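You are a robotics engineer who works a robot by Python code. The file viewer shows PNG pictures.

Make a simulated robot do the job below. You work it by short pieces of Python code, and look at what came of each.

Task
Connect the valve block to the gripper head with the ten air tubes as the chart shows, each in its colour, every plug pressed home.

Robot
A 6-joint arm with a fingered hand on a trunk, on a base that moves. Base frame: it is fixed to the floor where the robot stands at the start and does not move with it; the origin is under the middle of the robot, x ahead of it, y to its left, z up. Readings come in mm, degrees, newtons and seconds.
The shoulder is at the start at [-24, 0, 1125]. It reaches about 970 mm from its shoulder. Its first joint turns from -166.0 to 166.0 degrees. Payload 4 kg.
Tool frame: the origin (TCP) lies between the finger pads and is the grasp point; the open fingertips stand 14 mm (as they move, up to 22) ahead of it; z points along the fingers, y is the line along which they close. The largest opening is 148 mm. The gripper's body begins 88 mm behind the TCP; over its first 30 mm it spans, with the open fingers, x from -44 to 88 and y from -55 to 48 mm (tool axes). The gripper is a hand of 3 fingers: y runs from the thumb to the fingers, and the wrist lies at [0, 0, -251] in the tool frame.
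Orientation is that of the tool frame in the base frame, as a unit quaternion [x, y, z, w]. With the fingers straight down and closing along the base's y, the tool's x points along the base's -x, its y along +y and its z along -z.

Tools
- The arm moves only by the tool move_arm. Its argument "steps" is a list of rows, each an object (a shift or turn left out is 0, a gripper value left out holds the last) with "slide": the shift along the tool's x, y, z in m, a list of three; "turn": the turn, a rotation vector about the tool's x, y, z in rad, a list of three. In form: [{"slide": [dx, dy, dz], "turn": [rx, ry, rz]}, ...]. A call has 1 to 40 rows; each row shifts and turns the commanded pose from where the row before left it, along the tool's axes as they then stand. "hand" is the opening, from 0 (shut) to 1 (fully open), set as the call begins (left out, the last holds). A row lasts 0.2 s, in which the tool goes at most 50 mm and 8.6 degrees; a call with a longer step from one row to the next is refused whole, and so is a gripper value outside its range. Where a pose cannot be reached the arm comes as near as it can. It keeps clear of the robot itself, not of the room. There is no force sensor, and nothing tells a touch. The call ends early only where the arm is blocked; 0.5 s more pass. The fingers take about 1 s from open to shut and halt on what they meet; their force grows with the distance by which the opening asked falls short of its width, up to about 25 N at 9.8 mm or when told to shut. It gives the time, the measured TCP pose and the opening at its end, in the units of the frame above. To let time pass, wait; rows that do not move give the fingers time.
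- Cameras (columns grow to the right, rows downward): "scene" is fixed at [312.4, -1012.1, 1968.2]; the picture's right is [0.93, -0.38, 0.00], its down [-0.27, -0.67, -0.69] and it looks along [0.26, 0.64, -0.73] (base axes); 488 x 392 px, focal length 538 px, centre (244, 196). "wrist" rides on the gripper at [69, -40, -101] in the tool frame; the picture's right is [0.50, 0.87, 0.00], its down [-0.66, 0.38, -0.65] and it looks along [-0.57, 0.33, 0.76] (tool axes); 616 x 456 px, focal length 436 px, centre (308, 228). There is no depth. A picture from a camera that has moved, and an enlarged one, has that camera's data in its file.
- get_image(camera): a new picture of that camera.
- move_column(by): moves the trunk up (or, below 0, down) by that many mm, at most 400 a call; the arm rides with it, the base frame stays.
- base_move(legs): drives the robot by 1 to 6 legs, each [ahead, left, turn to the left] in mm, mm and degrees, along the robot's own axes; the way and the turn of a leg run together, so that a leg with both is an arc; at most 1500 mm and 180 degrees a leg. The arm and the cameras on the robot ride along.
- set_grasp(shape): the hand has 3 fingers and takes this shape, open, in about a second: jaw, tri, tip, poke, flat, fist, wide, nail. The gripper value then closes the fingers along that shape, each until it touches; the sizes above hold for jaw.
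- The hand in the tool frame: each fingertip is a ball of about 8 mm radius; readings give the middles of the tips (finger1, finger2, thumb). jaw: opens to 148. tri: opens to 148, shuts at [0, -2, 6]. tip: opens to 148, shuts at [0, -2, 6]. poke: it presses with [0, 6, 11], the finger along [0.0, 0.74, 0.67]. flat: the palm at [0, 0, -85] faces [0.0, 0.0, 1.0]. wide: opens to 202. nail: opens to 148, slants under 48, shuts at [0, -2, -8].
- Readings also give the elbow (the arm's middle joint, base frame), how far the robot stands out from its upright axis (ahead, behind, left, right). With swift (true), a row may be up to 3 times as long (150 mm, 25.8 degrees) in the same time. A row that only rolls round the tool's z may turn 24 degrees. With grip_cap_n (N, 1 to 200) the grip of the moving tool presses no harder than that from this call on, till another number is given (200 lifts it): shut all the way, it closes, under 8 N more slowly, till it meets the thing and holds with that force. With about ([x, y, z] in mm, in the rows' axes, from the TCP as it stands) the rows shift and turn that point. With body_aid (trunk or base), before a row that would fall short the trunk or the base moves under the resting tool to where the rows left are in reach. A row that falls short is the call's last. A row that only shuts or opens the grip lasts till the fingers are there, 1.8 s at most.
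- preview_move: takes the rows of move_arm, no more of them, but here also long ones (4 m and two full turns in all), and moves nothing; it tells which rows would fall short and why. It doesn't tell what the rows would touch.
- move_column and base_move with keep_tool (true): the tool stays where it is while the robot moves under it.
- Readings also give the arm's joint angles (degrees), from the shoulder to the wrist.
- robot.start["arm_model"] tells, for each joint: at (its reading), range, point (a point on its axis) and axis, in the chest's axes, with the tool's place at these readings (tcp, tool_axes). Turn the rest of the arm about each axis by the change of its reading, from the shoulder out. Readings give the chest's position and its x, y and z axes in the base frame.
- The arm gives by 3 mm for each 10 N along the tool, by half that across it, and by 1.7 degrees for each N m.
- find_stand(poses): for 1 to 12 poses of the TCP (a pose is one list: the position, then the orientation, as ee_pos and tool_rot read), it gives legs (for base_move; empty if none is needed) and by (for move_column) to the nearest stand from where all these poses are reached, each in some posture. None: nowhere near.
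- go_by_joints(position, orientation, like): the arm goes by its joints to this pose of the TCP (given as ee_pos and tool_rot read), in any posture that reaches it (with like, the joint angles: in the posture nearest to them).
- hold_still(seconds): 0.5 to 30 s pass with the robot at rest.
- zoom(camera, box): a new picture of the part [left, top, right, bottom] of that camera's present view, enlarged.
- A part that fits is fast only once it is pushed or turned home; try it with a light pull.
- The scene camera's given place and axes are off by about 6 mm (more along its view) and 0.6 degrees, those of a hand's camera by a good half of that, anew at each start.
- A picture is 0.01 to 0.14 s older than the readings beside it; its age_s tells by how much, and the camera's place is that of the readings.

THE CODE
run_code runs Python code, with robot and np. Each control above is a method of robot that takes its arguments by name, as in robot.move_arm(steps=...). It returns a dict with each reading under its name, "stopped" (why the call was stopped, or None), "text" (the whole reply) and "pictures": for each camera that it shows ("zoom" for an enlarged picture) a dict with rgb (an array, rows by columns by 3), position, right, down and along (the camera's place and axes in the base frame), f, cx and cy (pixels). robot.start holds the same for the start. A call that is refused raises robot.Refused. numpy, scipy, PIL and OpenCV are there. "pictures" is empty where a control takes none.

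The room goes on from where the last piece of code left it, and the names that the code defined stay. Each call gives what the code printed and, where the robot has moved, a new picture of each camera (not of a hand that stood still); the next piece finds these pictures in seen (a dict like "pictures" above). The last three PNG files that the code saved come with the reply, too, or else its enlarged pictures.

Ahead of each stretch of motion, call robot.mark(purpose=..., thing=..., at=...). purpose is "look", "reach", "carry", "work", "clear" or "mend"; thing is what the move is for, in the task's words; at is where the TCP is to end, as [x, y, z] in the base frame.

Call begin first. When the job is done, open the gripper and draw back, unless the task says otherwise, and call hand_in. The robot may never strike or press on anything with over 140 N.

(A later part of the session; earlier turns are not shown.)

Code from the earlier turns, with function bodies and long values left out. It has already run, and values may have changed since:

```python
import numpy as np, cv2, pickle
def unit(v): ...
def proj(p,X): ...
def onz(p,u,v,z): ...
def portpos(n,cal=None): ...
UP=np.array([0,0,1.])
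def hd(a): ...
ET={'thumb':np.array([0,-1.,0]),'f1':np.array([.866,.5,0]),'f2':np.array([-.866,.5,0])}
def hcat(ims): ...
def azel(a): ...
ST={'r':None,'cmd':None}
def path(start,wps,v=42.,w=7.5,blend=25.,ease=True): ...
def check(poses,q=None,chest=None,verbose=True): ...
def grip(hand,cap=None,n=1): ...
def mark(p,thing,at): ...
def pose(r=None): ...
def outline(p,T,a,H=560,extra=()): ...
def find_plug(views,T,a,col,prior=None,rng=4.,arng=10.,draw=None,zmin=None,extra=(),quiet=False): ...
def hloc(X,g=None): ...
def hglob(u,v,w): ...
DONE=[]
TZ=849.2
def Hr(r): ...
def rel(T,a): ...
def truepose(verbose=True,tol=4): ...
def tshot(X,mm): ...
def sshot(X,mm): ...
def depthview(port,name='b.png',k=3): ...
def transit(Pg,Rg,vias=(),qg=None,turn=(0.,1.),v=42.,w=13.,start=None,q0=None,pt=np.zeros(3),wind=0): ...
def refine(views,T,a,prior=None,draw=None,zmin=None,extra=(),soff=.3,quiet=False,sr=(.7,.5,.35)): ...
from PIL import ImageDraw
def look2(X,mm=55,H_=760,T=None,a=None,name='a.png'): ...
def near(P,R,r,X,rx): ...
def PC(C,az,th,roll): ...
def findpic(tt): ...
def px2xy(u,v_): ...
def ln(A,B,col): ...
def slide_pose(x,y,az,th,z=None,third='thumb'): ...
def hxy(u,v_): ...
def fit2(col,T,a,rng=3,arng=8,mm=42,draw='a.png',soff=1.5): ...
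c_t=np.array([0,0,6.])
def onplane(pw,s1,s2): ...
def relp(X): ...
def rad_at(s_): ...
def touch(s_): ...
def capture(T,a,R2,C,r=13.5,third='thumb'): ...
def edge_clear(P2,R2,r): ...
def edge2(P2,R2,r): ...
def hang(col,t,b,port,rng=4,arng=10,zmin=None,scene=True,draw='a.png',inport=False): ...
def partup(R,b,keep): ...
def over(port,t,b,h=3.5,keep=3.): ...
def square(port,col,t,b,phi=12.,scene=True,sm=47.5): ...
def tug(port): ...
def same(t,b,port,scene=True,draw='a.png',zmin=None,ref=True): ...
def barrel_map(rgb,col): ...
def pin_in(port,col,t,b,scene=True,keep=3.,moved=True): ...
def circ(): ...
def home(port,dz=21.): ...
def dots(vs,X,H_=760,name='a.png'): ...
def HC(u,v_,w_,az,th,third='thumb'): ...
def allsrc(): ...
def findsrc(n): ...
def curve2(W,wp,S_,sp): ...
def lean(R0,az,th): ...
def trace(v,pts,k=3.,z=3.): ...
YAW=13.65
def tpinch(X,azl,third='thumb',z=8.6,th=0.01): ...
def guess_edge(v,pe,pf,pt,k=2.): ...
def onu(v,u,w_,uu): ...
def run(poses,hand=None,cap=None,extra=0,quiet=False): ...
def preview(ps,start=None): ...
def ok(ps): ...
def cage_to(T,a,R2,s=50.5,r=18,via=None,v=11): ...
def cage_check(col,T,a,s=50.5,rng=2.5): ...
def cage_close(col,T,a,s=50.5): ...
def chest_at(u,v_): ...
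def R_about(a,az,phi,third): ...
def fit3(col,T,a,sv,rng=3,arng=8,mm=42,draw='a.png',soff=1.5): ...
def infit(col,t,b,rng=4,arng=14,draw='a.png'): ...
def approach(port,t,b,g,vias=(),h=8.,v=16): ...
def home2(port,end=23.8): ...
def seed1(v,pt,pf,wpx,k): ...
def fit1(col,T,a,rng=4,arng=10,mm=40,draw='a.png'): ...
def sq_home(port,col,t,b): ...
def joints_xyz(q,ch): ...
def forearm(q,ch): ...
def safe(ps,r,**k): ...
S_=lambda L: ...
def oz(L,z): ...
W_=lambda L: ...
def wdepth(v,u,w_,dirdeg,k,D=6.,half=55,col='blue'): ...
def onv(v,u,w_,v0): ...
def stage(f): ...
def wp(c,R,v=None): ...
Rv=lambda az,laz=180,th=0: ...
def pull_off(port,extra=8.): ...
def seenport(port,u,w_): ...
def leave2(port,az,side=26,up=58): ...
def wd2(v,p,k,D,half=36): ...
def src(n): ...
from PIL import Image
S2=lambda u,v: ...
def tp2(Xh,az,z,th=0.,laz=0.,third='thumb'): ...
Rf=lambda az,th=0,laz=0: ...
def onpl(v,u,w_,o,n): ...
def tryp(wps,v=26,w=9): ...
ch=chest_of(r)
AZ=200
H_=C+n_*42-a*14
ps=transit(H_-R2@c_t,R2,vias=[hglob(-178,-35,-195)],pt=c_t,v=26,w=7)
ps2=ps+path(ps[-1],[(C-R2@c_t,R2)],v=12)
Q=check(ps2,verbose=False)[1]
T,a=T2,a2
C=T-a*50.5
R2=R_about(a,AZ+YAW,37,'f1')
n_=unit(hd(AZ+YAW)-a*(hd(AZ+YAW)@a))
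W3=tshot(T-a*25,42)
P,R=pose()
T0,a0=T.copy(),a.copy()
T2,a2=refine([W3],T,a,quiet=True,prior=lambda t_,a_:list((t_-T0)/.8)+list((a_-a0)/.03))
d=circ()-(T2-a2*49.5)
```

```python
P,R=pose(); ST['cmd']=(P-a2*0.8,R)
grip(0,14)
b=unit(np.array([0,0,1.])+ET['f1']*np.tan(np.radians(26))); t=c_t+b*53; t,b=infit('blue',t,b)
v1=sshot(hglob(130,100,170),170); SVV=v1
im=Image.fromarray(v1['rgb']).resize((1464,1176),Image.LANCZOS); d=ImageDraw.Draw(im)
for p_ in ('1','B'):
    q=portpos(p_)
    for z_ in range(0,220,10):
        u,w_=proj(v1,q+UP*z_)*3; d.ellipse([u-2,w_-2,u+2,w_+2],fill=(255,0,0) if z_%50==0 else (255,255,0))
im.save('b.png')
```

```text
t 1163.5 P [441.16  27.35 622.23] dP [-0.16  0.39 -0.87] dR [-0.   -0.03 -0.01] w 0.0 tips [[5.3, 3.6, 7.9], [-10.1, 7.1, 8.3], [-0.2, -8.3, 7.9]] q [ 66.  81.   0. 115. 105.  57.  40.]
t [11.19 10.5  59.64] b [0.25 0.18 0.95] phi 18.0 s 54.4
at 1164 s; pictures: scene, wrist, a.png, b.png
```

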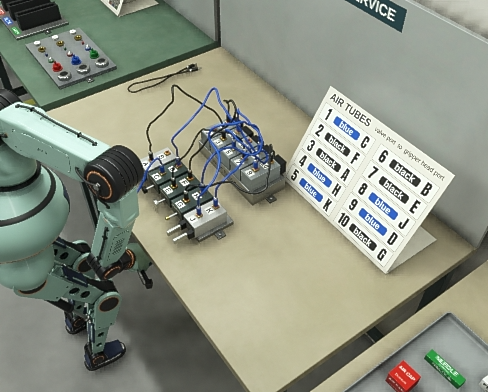

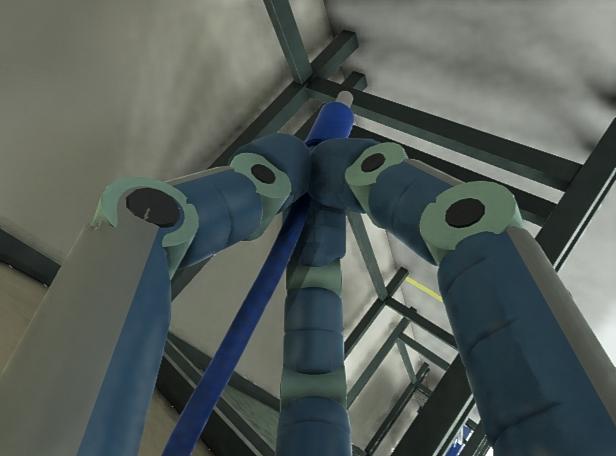

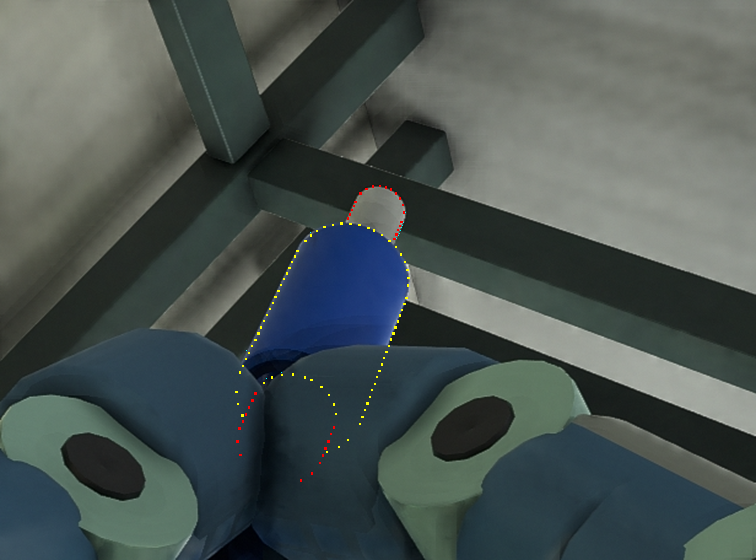

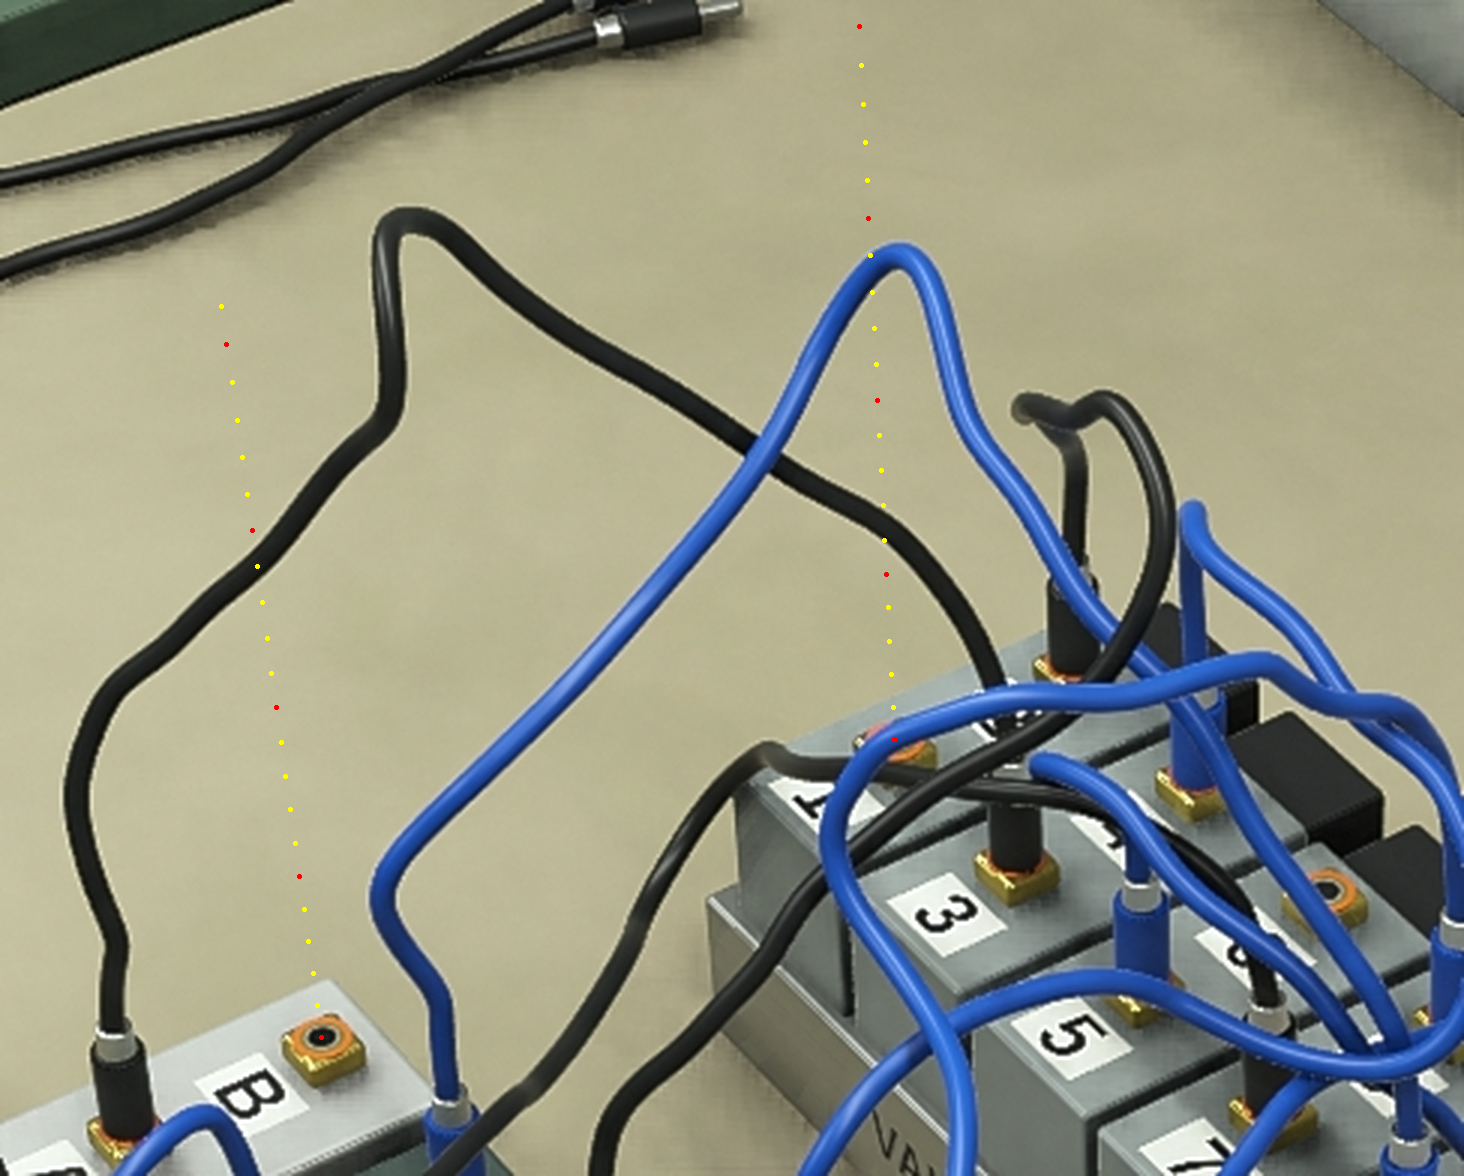

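```python
P,R=pose(); ST['cmd']=(P,R)
ps=path((P,R),[wp((-205,-20,-205),R),wp((-262,-80,-50),Rv(330,35,40)),wp((-250,-120,100),Rv(345,50,26)),wp((-175,-105,290),Rv(8,70,10)),wp((-110,-55,365),Rv(32,90,3))],v=34,w=9)
e,Q=check(ps,verbose=False); print(e,len(ps)); print(np.round(Q[::3]),Q[-1].round())
safe(ps,10); ok(ps); mark('carry',ST['thing'],ps[-1][0])
r=run(ps)
v1=sshot(hglob(-50,0,220),280); Image.fromarray(v1['rgb']).resize((976,784)).save('a.png')
```

```text
0.009831323581021725 25
[[ 66.  81.   0. 115. 105.  57.  40.]
 [ 79.  80.   0. 114.  92.  54.  41.]
 [ 89.  71.   0. 114.  73.  50.  52.]
 [ 92.  57.   0. 115.  53.  52.  68.]
 [ 89.  42.   0. 115.  39.  56.  80.]
 [ 85.  28.   0. 112.  27.  62.  89.]
 [ 78.  16.   0. 109.  20.  68.  93.]
 [ 71.   7.   0. 102.  13.  76.  95.]
 [ 59.   0.   0.  98.   9.  81.  89.]] [58. -0.  0. 97.  8. 82. 89.]
[('table', (42.1, 'wrist', 0)), ('bar', (115.1, 'th2', 11)), ('knobs', (131.2, 'wrist', 0)), ('nozzle', (137.1, 'wrist', 0))]
t 1169.4 P [ 453.23  -60.29 1220.87] dP [ 0.01 -0.33  0.67] dR [-0.38  0.09  0.19] w 0.0 tips [[5.7, 5.4, 7.4], [-7.6, 4.7, 7.4], [-0.4, -8.1, 8.0]] q [57. -0.  0. 97.  8. 82. 89.]
at 1169 s; pictures: scene, wrist, a.png
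```

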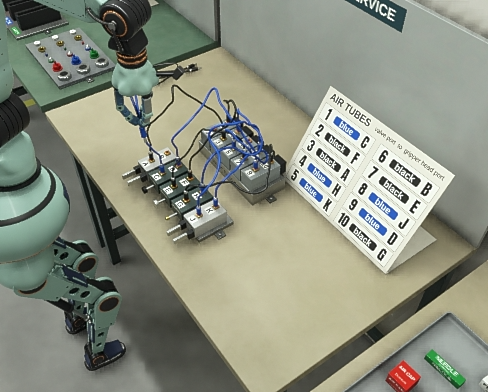

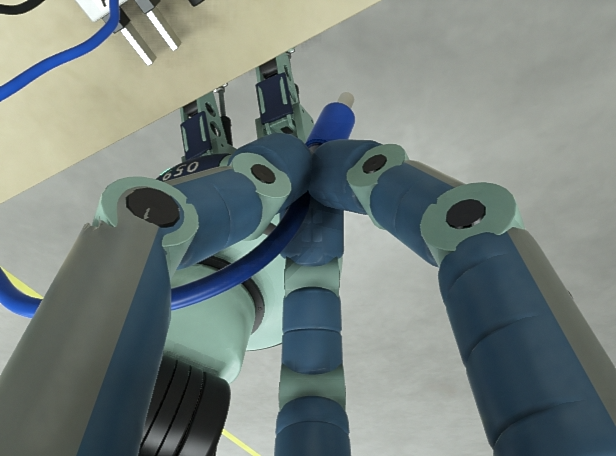

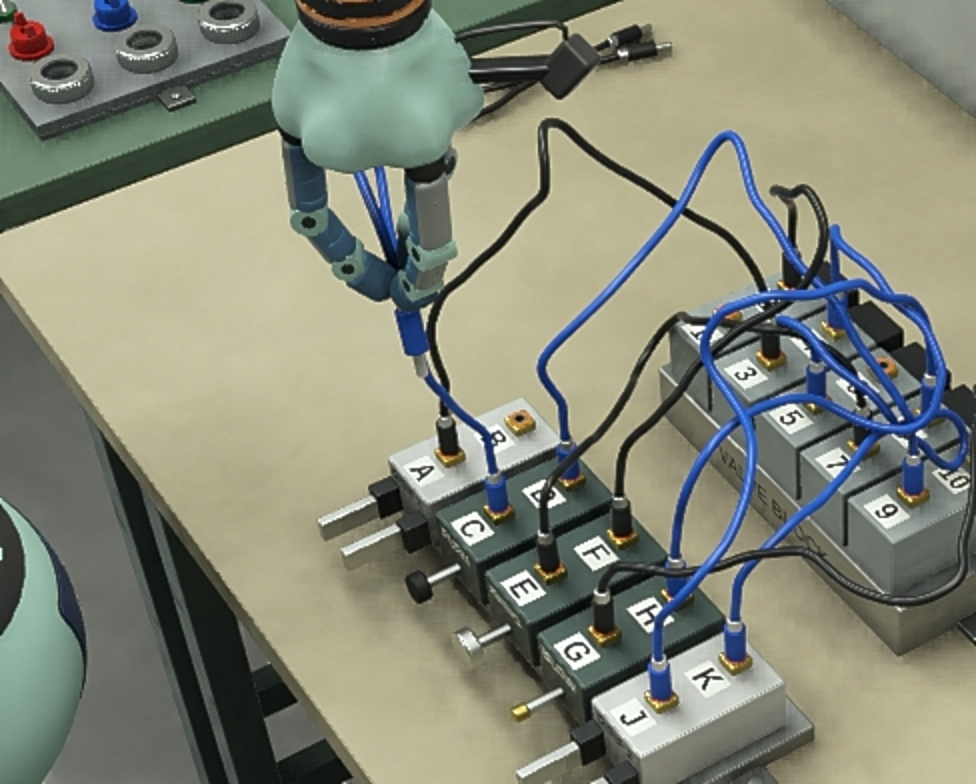

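```python
P,R=pose(); ST['cmd']=(P,R)
ps=path((P,R),[wp((0,5,415),Rv(72,0,2)),wp((120,95,412),Rv(125,0,3)),wp((208,165,350),Rv(168,0,0))],v=33,w=9)
safe(ps,10); ok(ps); mark('carry',ST['thing'],ps[-1][0])
r=run(ps,extra=1)
v1=sshot(hglob(120,110,220),230); Image.fromarray(v1['rgb']).resize((976,784)).save('b.png')
P,R=truepose(verbose=False); T,a=fit2('blue',P+R@t,R@b,rng=4,arng=14); t,b=R.T@(T-P),R.T@a; print(t,b,np.degrees(np.arccos(b[2])))
```

```text
[('plug2', (207.7, 'f20', 16)), ('plug4', (224.5, 'f20', 16)), ('plug3', (227.0, 'f20', 16)), ('fit2', (242.7, 'f20', 16))]
t 1173.3 P [ 709.57  233.99 1205.79] dP [-0.67  4.81  0.59] dR [ 0.12 -0.2  -0.03] w 0.0 tips [[3.7, 5.7, 6.8], [-8.8, 4.3, 6.4], [-0.4, -8.1, 8.0]] q [ 9. 24.  0. 60.  1. 88.  2.]
refined [ 722.48  245.04 1146.22] (50.8, -69.5) n 196 inl 151 med 0.053 off [-0.39 -0.85] sd [0.16 0.18 0.5 ]
tip H [223.6 177.5 297. ] (50.8, -69.5) s50 [209.7 166.9 343.9]
f1: s 53.2 lat 0.2 up 9.2 z 350.1 | f2: s 57.2 lat -6.9 up -0.4 z 350.5 | th: s 56.3 lat 8.0 up -2.6 z 348.8 r [6.8 9.8 8.1] tz [6.8 6.4 8. ]
[11.1  12.24 59.92] [0.26 0.23 0.94] 20.289543495572968
at 1173 s; pictures: scene, wrist, b.png, a.png
```

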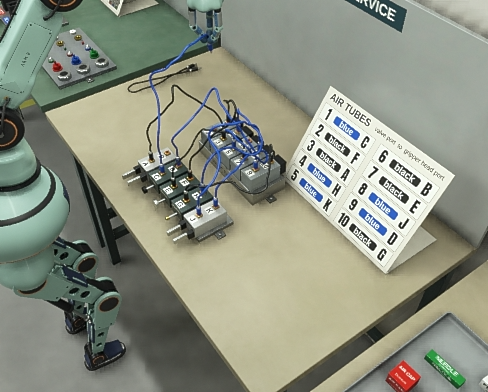

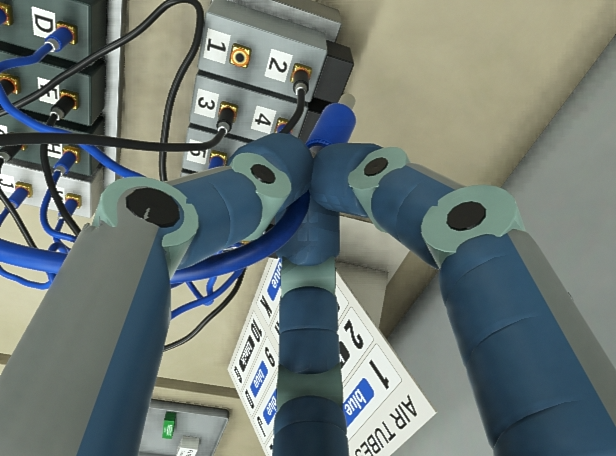

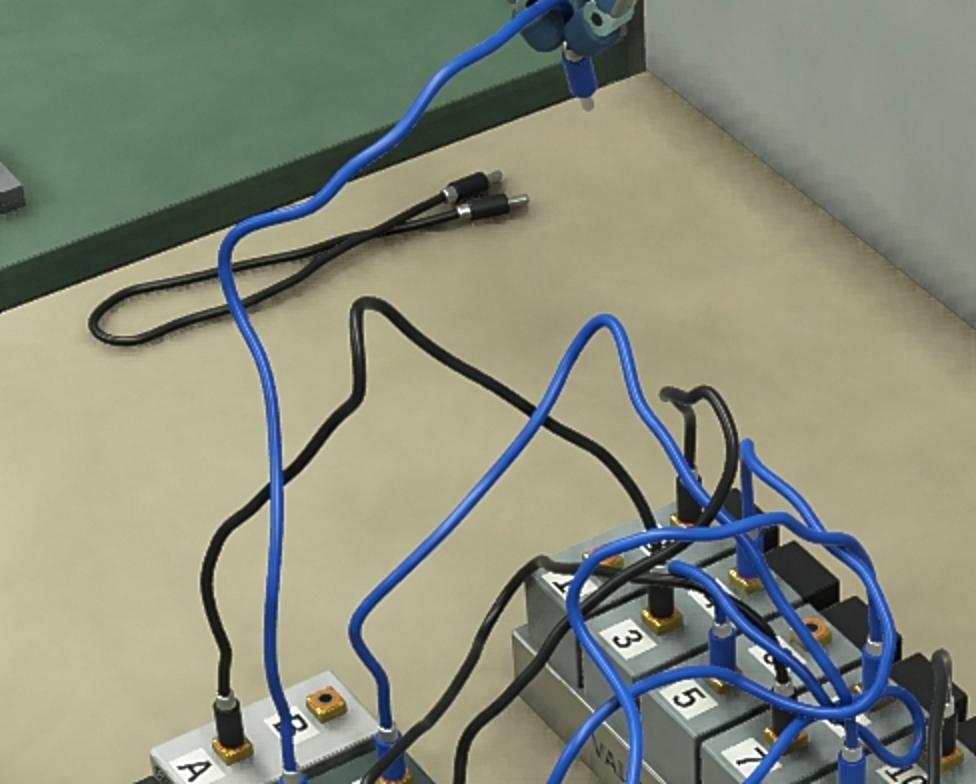

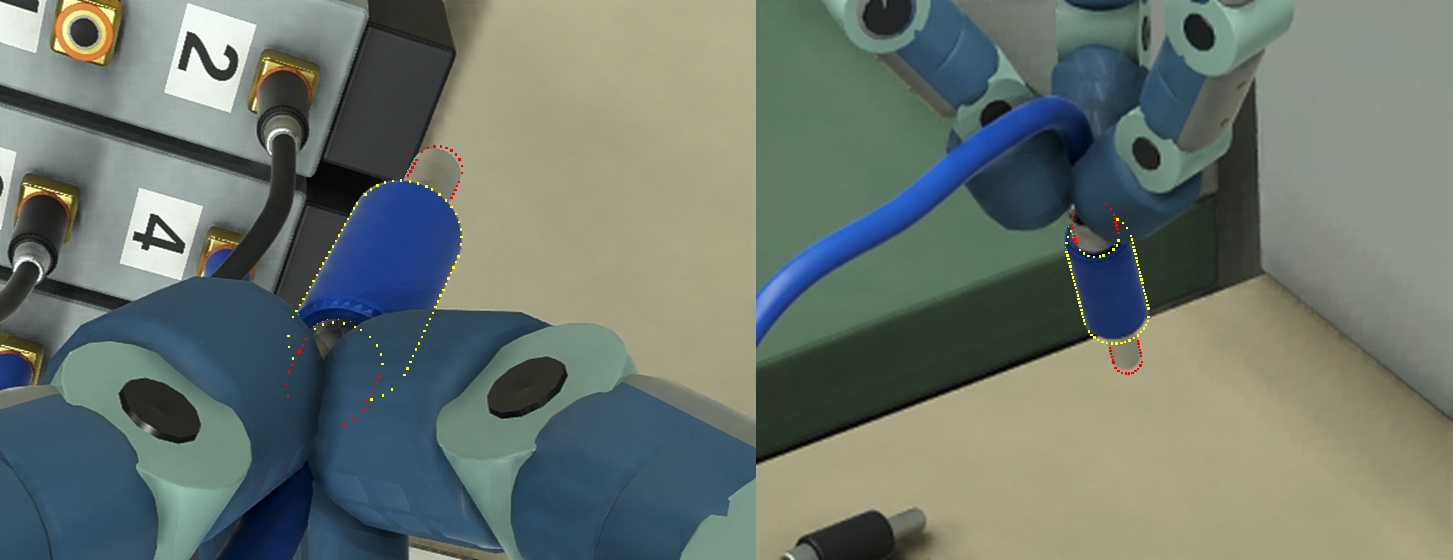

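```python
approach('1',t,b,224+YAW,[hglob(208,158,205),hglob(188,123,135)],h=9,v=19)
t,b=hang('blue',t,b,'1')
```

```text
transit rows 15 roll -7.0 end [  8.  35.   0.  75. -15.  76.   2.] min [  7.  24.   0.  60. -15.  76.   2.] max [ 9. 35.  0. 75.  1. 88.  2.] step 2.0
[('plug2', (38.9, 'f10', 14)), ('plug3', (41.4, 'f20', 14)), ('fit1', (51.7, 'f10', 14)), ('plug4', (56.9, 'f20', 14))]
t 1176.6 P [ 694.43  166.26 1023.19] dP [ 1.69 -1.33  1.87] dR [-0.06  0.07 -0.08] w 0.0 tips [[3.7, 5.7, 6.8], [-8.8, 4.3, 6.4], [-0.4, -8.1, 8.0]] q [  8.  35.   0.  74. -15.  76.   2.]
refined [690.76 157.84 961.25] (-145.3, -86.3) n 242 inl 128 med 0.135 off [ 0.1  -0.09] sd [0.05 0.16 0.23]
t [ 9.88 10.14 60.17] b [0.24 0.17 0.96] phi 17.0 tip-port [-0.86 -4.07 10.82] lean [-3.04 -2.11]
at 1177 s; pictures: scene, wrist, a.png
```

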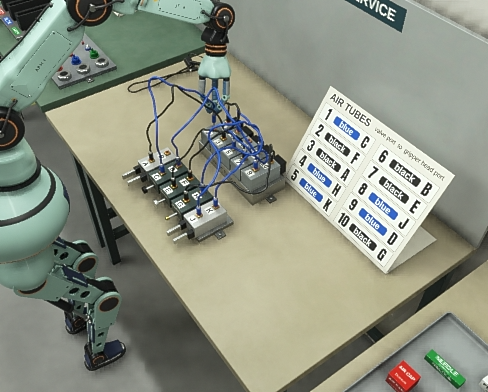

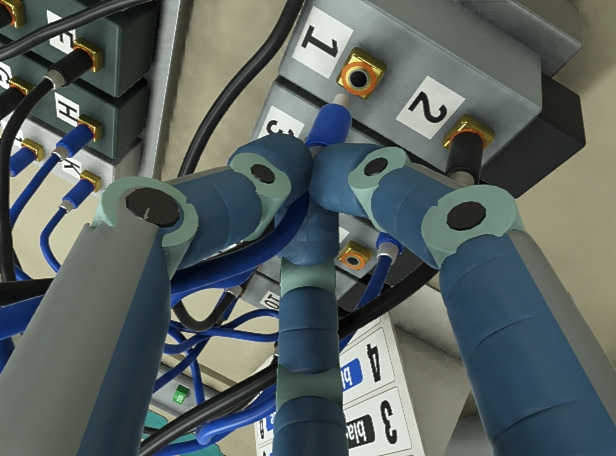

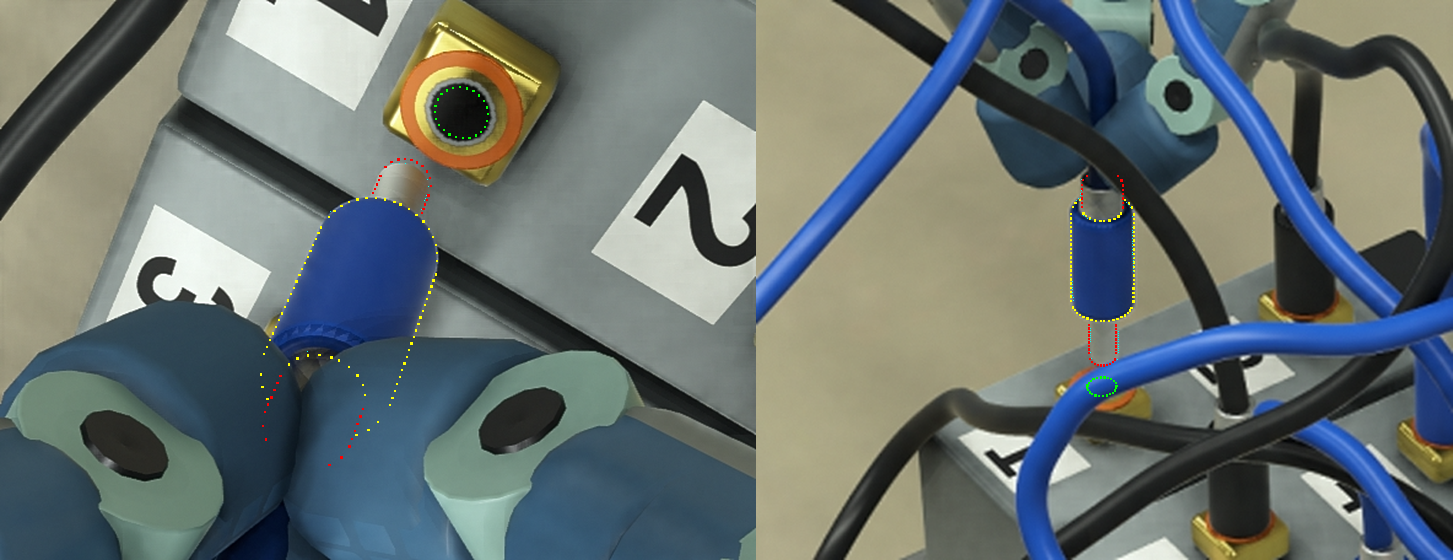

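```python
t,b=pin_in('1','blue',t,b,moved=False)
```

```text
moved [-0.2   0.01 -0.14] phi 16.5 tip-port [-0.99 -0.65  2.39] lean [-2.76 -2.88]
refined [691.74 163.02 945.25] (-166.4, -87.2) n 198 inl 104 med 0.118 off [ 0.15 -0.07] sd [0.05 0.16 0.24]
t [10.76 10.24 58.94] b [0.26 0.18 0.95] phi 18.5 tip-port [ 0.11  1.11 -5.19] lean [-2.74 -0.66]
at 1179 s; pictures: scene, wrist, a.png
```

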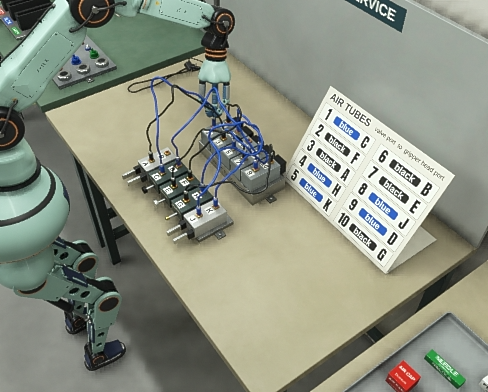

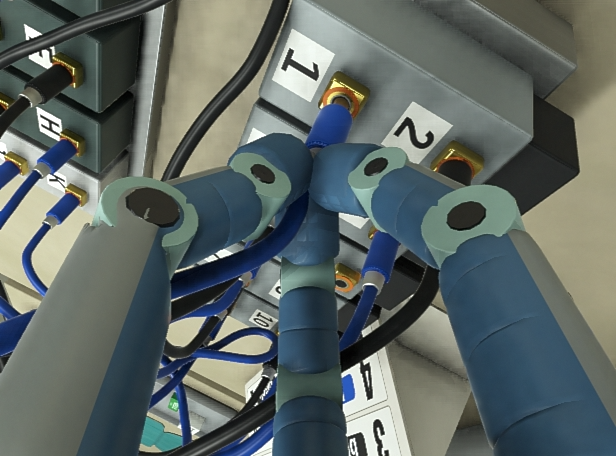

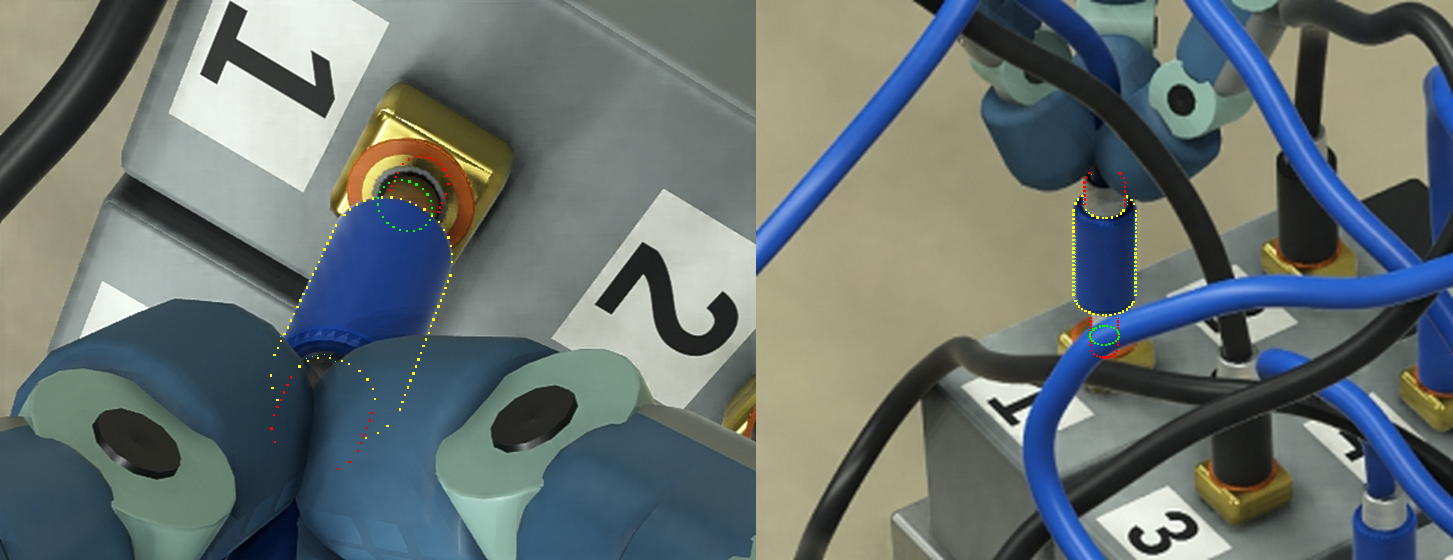

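```python
t,b=square('1','blue',t,b,phi=12); print(circ()-portpos('1'))
```

```text
refined [692.09 161.72 942.07] (-22.8, -88.6) n 144 inl 112 med 0.055 off [ 0.21 -0.09] sd [0.07 0.14 0.23]
t [ 6.46  7.95 61.06] b [0.16 0.14 0.98] phi 12.0 tip-port [ 0.47 -0.19 -8.37] lean [ 1.29 -0.54]
[-1.13  0.59 46.79]
at 1180 s; pictures: scene, wrist, a.png
```

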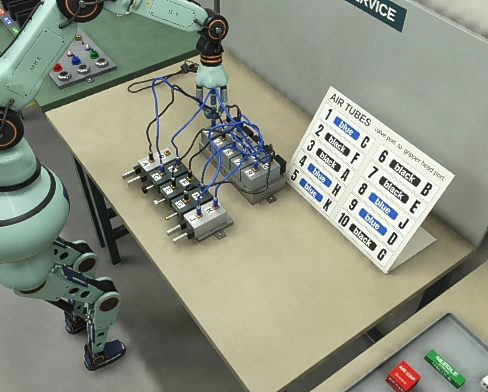

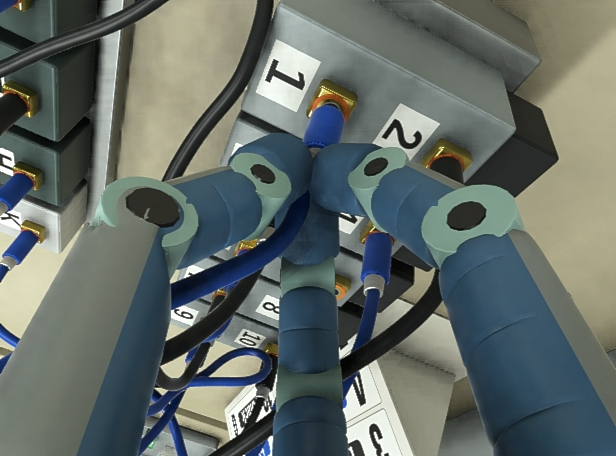

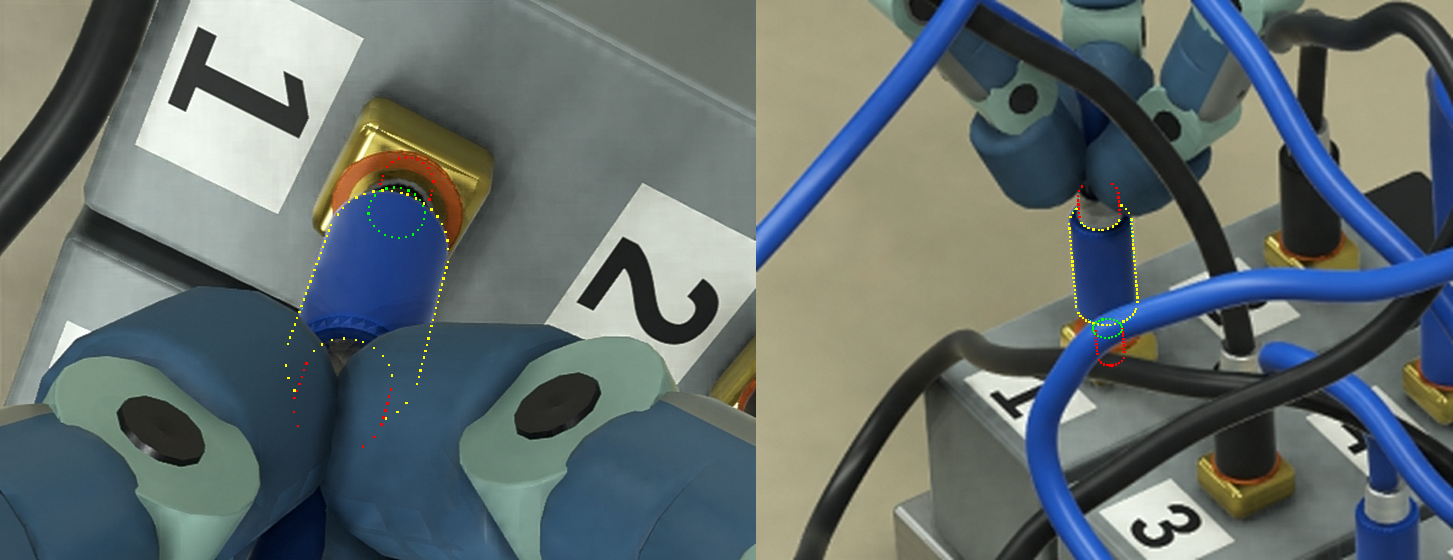

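```python
home2('1',end=24.6)
truepose(verbose=False); W1=tshot(portpos('1')+UP*8,28); Image.fromarray(W1['rgb']).save('a.png')
```

```text
top [-1.13  0.59 46.79]
t 1181.4 P [691.4  166.38 991.89] dP [-0.06  1.14 10.24] dR [-0.23 -0.59 -0.01] w 0.0 tips [[2.7, 6.1, 7.0], [-10.1, 3.9, 6.5], [0.3, -7.7, 8.1]] q [ 11.  32.   0.  84. -10.  62.  -0.]
[-0.14  0.57 34.84]
at 1182 s; pictures: scene, wrist, b.png, a.png
```

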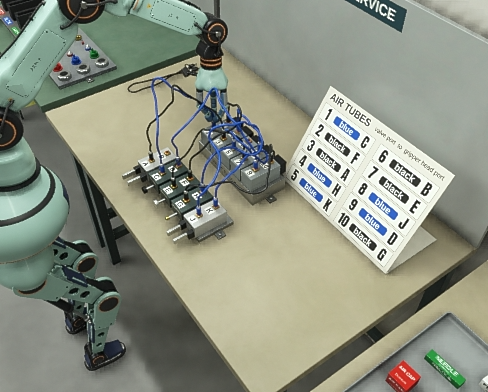

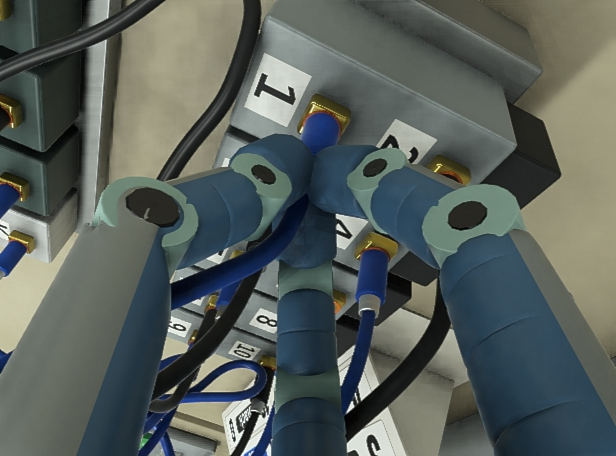

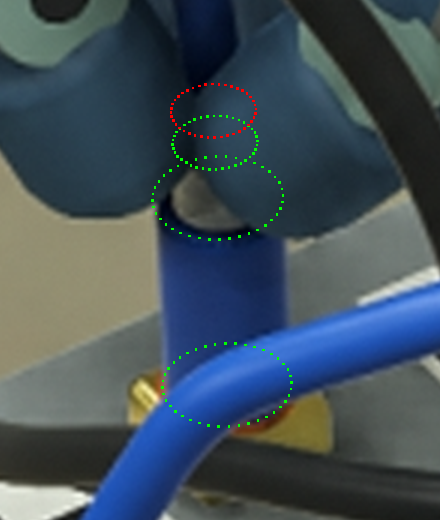

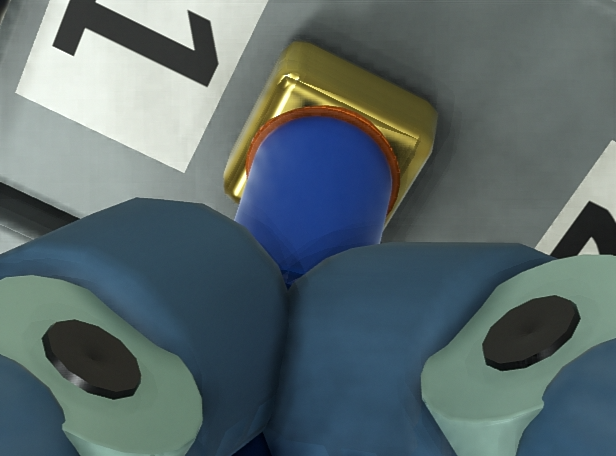

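```python
pull_off('1',extra=9); print(circ()-portpos('1'))
truepose(verbose=False); W2=tshot(portpos('1')+UP*8,28); hcat([Image.fromarray(W1['rgb']),Image.fromarray(W2['rgb'])]).save('a.png')
v1=sshot(hglob(240,530,5),170); Image.fromarray(v1['rgb']).resize((1464,1176),Image.LANCZOS).save('c.png')
```

```text
t 1182.9 P [691.02 165.28 997.21] dP [-0.44  0.04 -3.67] dR [ 0.15  0.02 -0.02] w 0.0 tips [[3.0, 4.6, 6.4], [-10.1, 3.9, 6.5], [0.3, -7.7, 8.1]] q [ 11.  32.   0.  84. -10.  64.  -1.]
[-0.98 -0.74 40.43]
at 1183 s; pictures: scene, wrist, b.png, a.png, c.png
```

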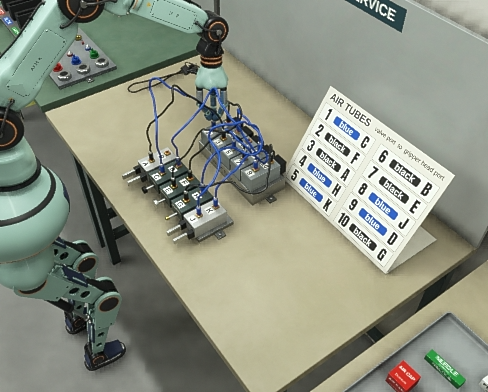

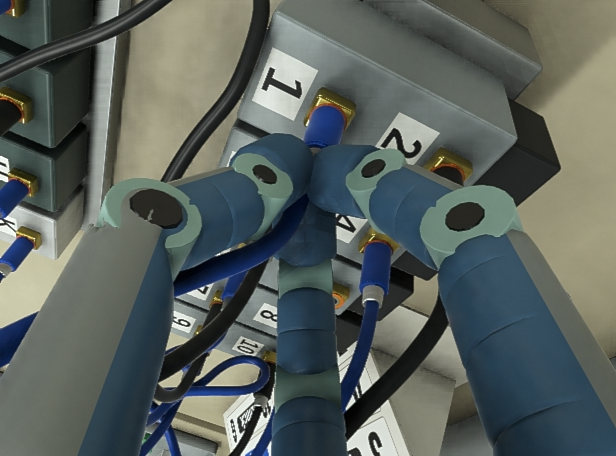

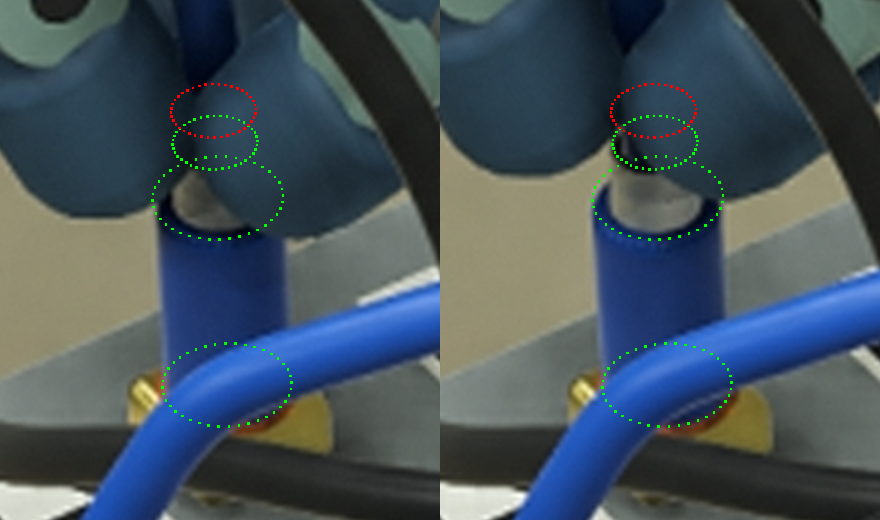

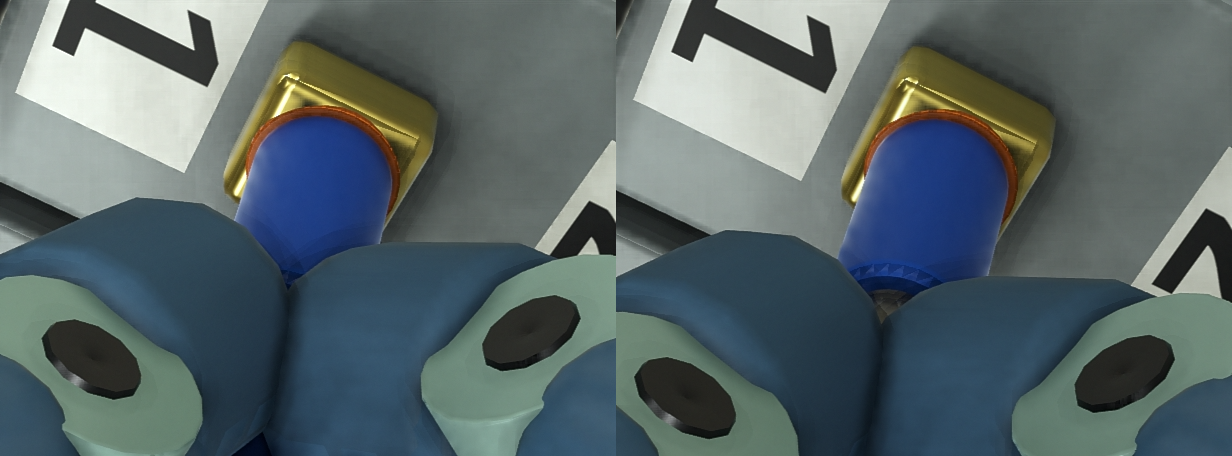

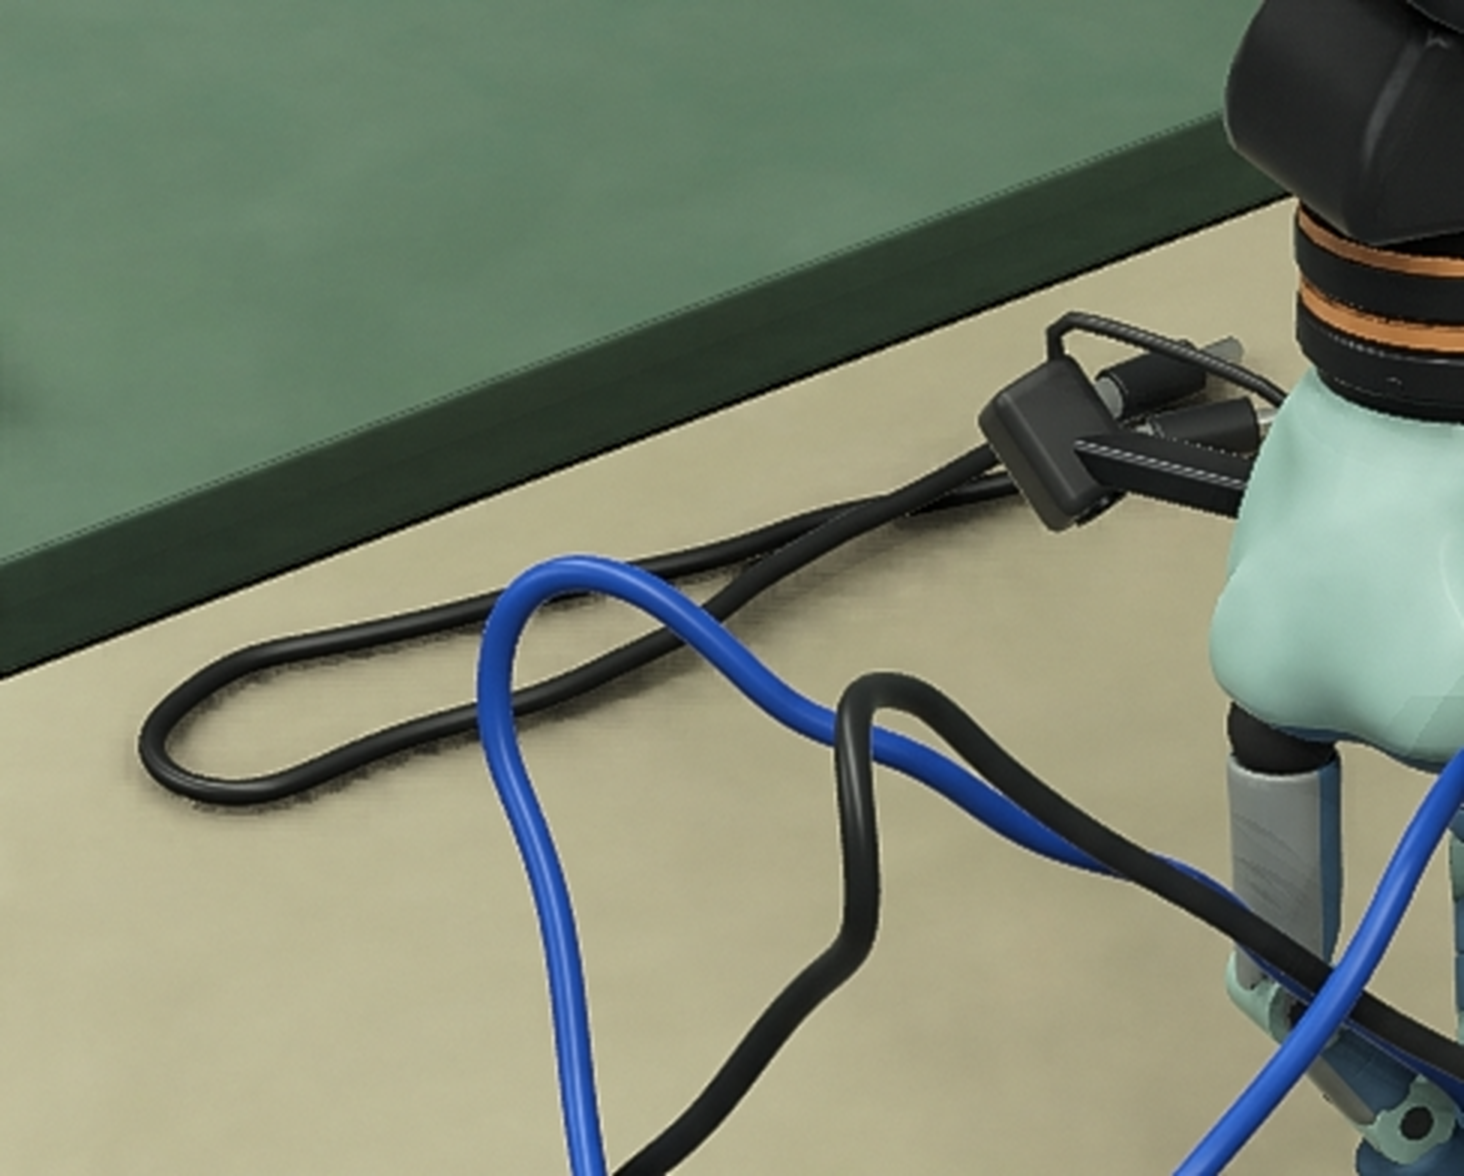

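```python
DONE.append('1')
for (u,w_,z_) in [(880,508,9),(990,455,8),(760,575,7),(600,668,4),(250,795,3),(150,745,3),(1238,347,6),(600,580,3)]:
    print((u,w_),hloc(onz(v1,u/3,w_/3,TZ+z_)).round())
XK=onz(v1,880/3,508/3,TZ+9)
Pc,Rc=ST['cmd']; e=hd(55+YAW)
ps=[(Pc-UP*2.5,Rc),(Pc-UP*1.5,Rc),(Pc+UP*8+e*4,Rc),(Pc+UP*30+e*18,Rc),(Pc+UP*50+e*42,Rc)]
Pg,Rg=tpinch(XK,275+YAW,'thumb',z=44)
ps2=transit(Pg,Rg,vias=[hglob(235,250,205),hglob(272,430,130)],pt=c_t,v=38,w=11,start=ps[-1],turn=(.2,1.))
safe(ps[2:],21,skip=('1',)); safe(ps2,21); ok(ps+ps2)
mark('clear',ST['thing'],ps[-1][0]); run(ps,hand=Hr(21),cap=200,extra=0,quiet=True)
ST['thing']='black tube 6-B'; mark('reach',ST['thing'],Pg-UP*34); run(ps2,hand=Hr(21),extra=1)
vs=look2(XK,75); print(hloc(circ())); depthview('1')
```

```text
(880, 508) [280. 533.   9.]
(990, 455) [312. 538.   8.]
(760, 575) [246. 528.   7.]
(600, 668) [202. 522.   4.]
(250, 795) [116. 526.   3.]
(150, 745) [107. 555.   3.]
(1238, 347) [383. 545.   6.]
(600, 580) [219. 553.   3.]
transit rows 16 roll -101.0 end [-24.  60.   0.  44.  -3.  69. -70.] min [-24.  31.   0.  44. -10.  64. -70.] max [11. 60.  0. 84. -3. 79.  7.] step 10.0
[('plug3', (28.9, 'f20', 0)), ('plug2', (30.6, 'f10', 0)), ('fit1', (41.5, 'f10', 0)), ('plug4', (42.5, 'f20', 0))]
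[('table', (34.5, 'f10', 15)), ('plug2', (55.2, 'f20', 0)), ('plug1', (61.8, 'f20', 0)), ('plug4', (83.5, 'f20', 0))]
t 1188.2 P [694.93 608.2  895.61] dP [ 2.17  1.44 -3.59] dR [ 0.09  0.3  -0.1 ] w 26.7 tips [[17.8, 9.9, 6.1], [-19.1, 11.5, 5.9], [-0.4, -21.0, 5.8]] q [-24.  62.   0.  42.  -3.  70. -70.]
[283.43 537.2   40.47]
at 1188 s; pictures: scene, wrist, a.png, b.png
```

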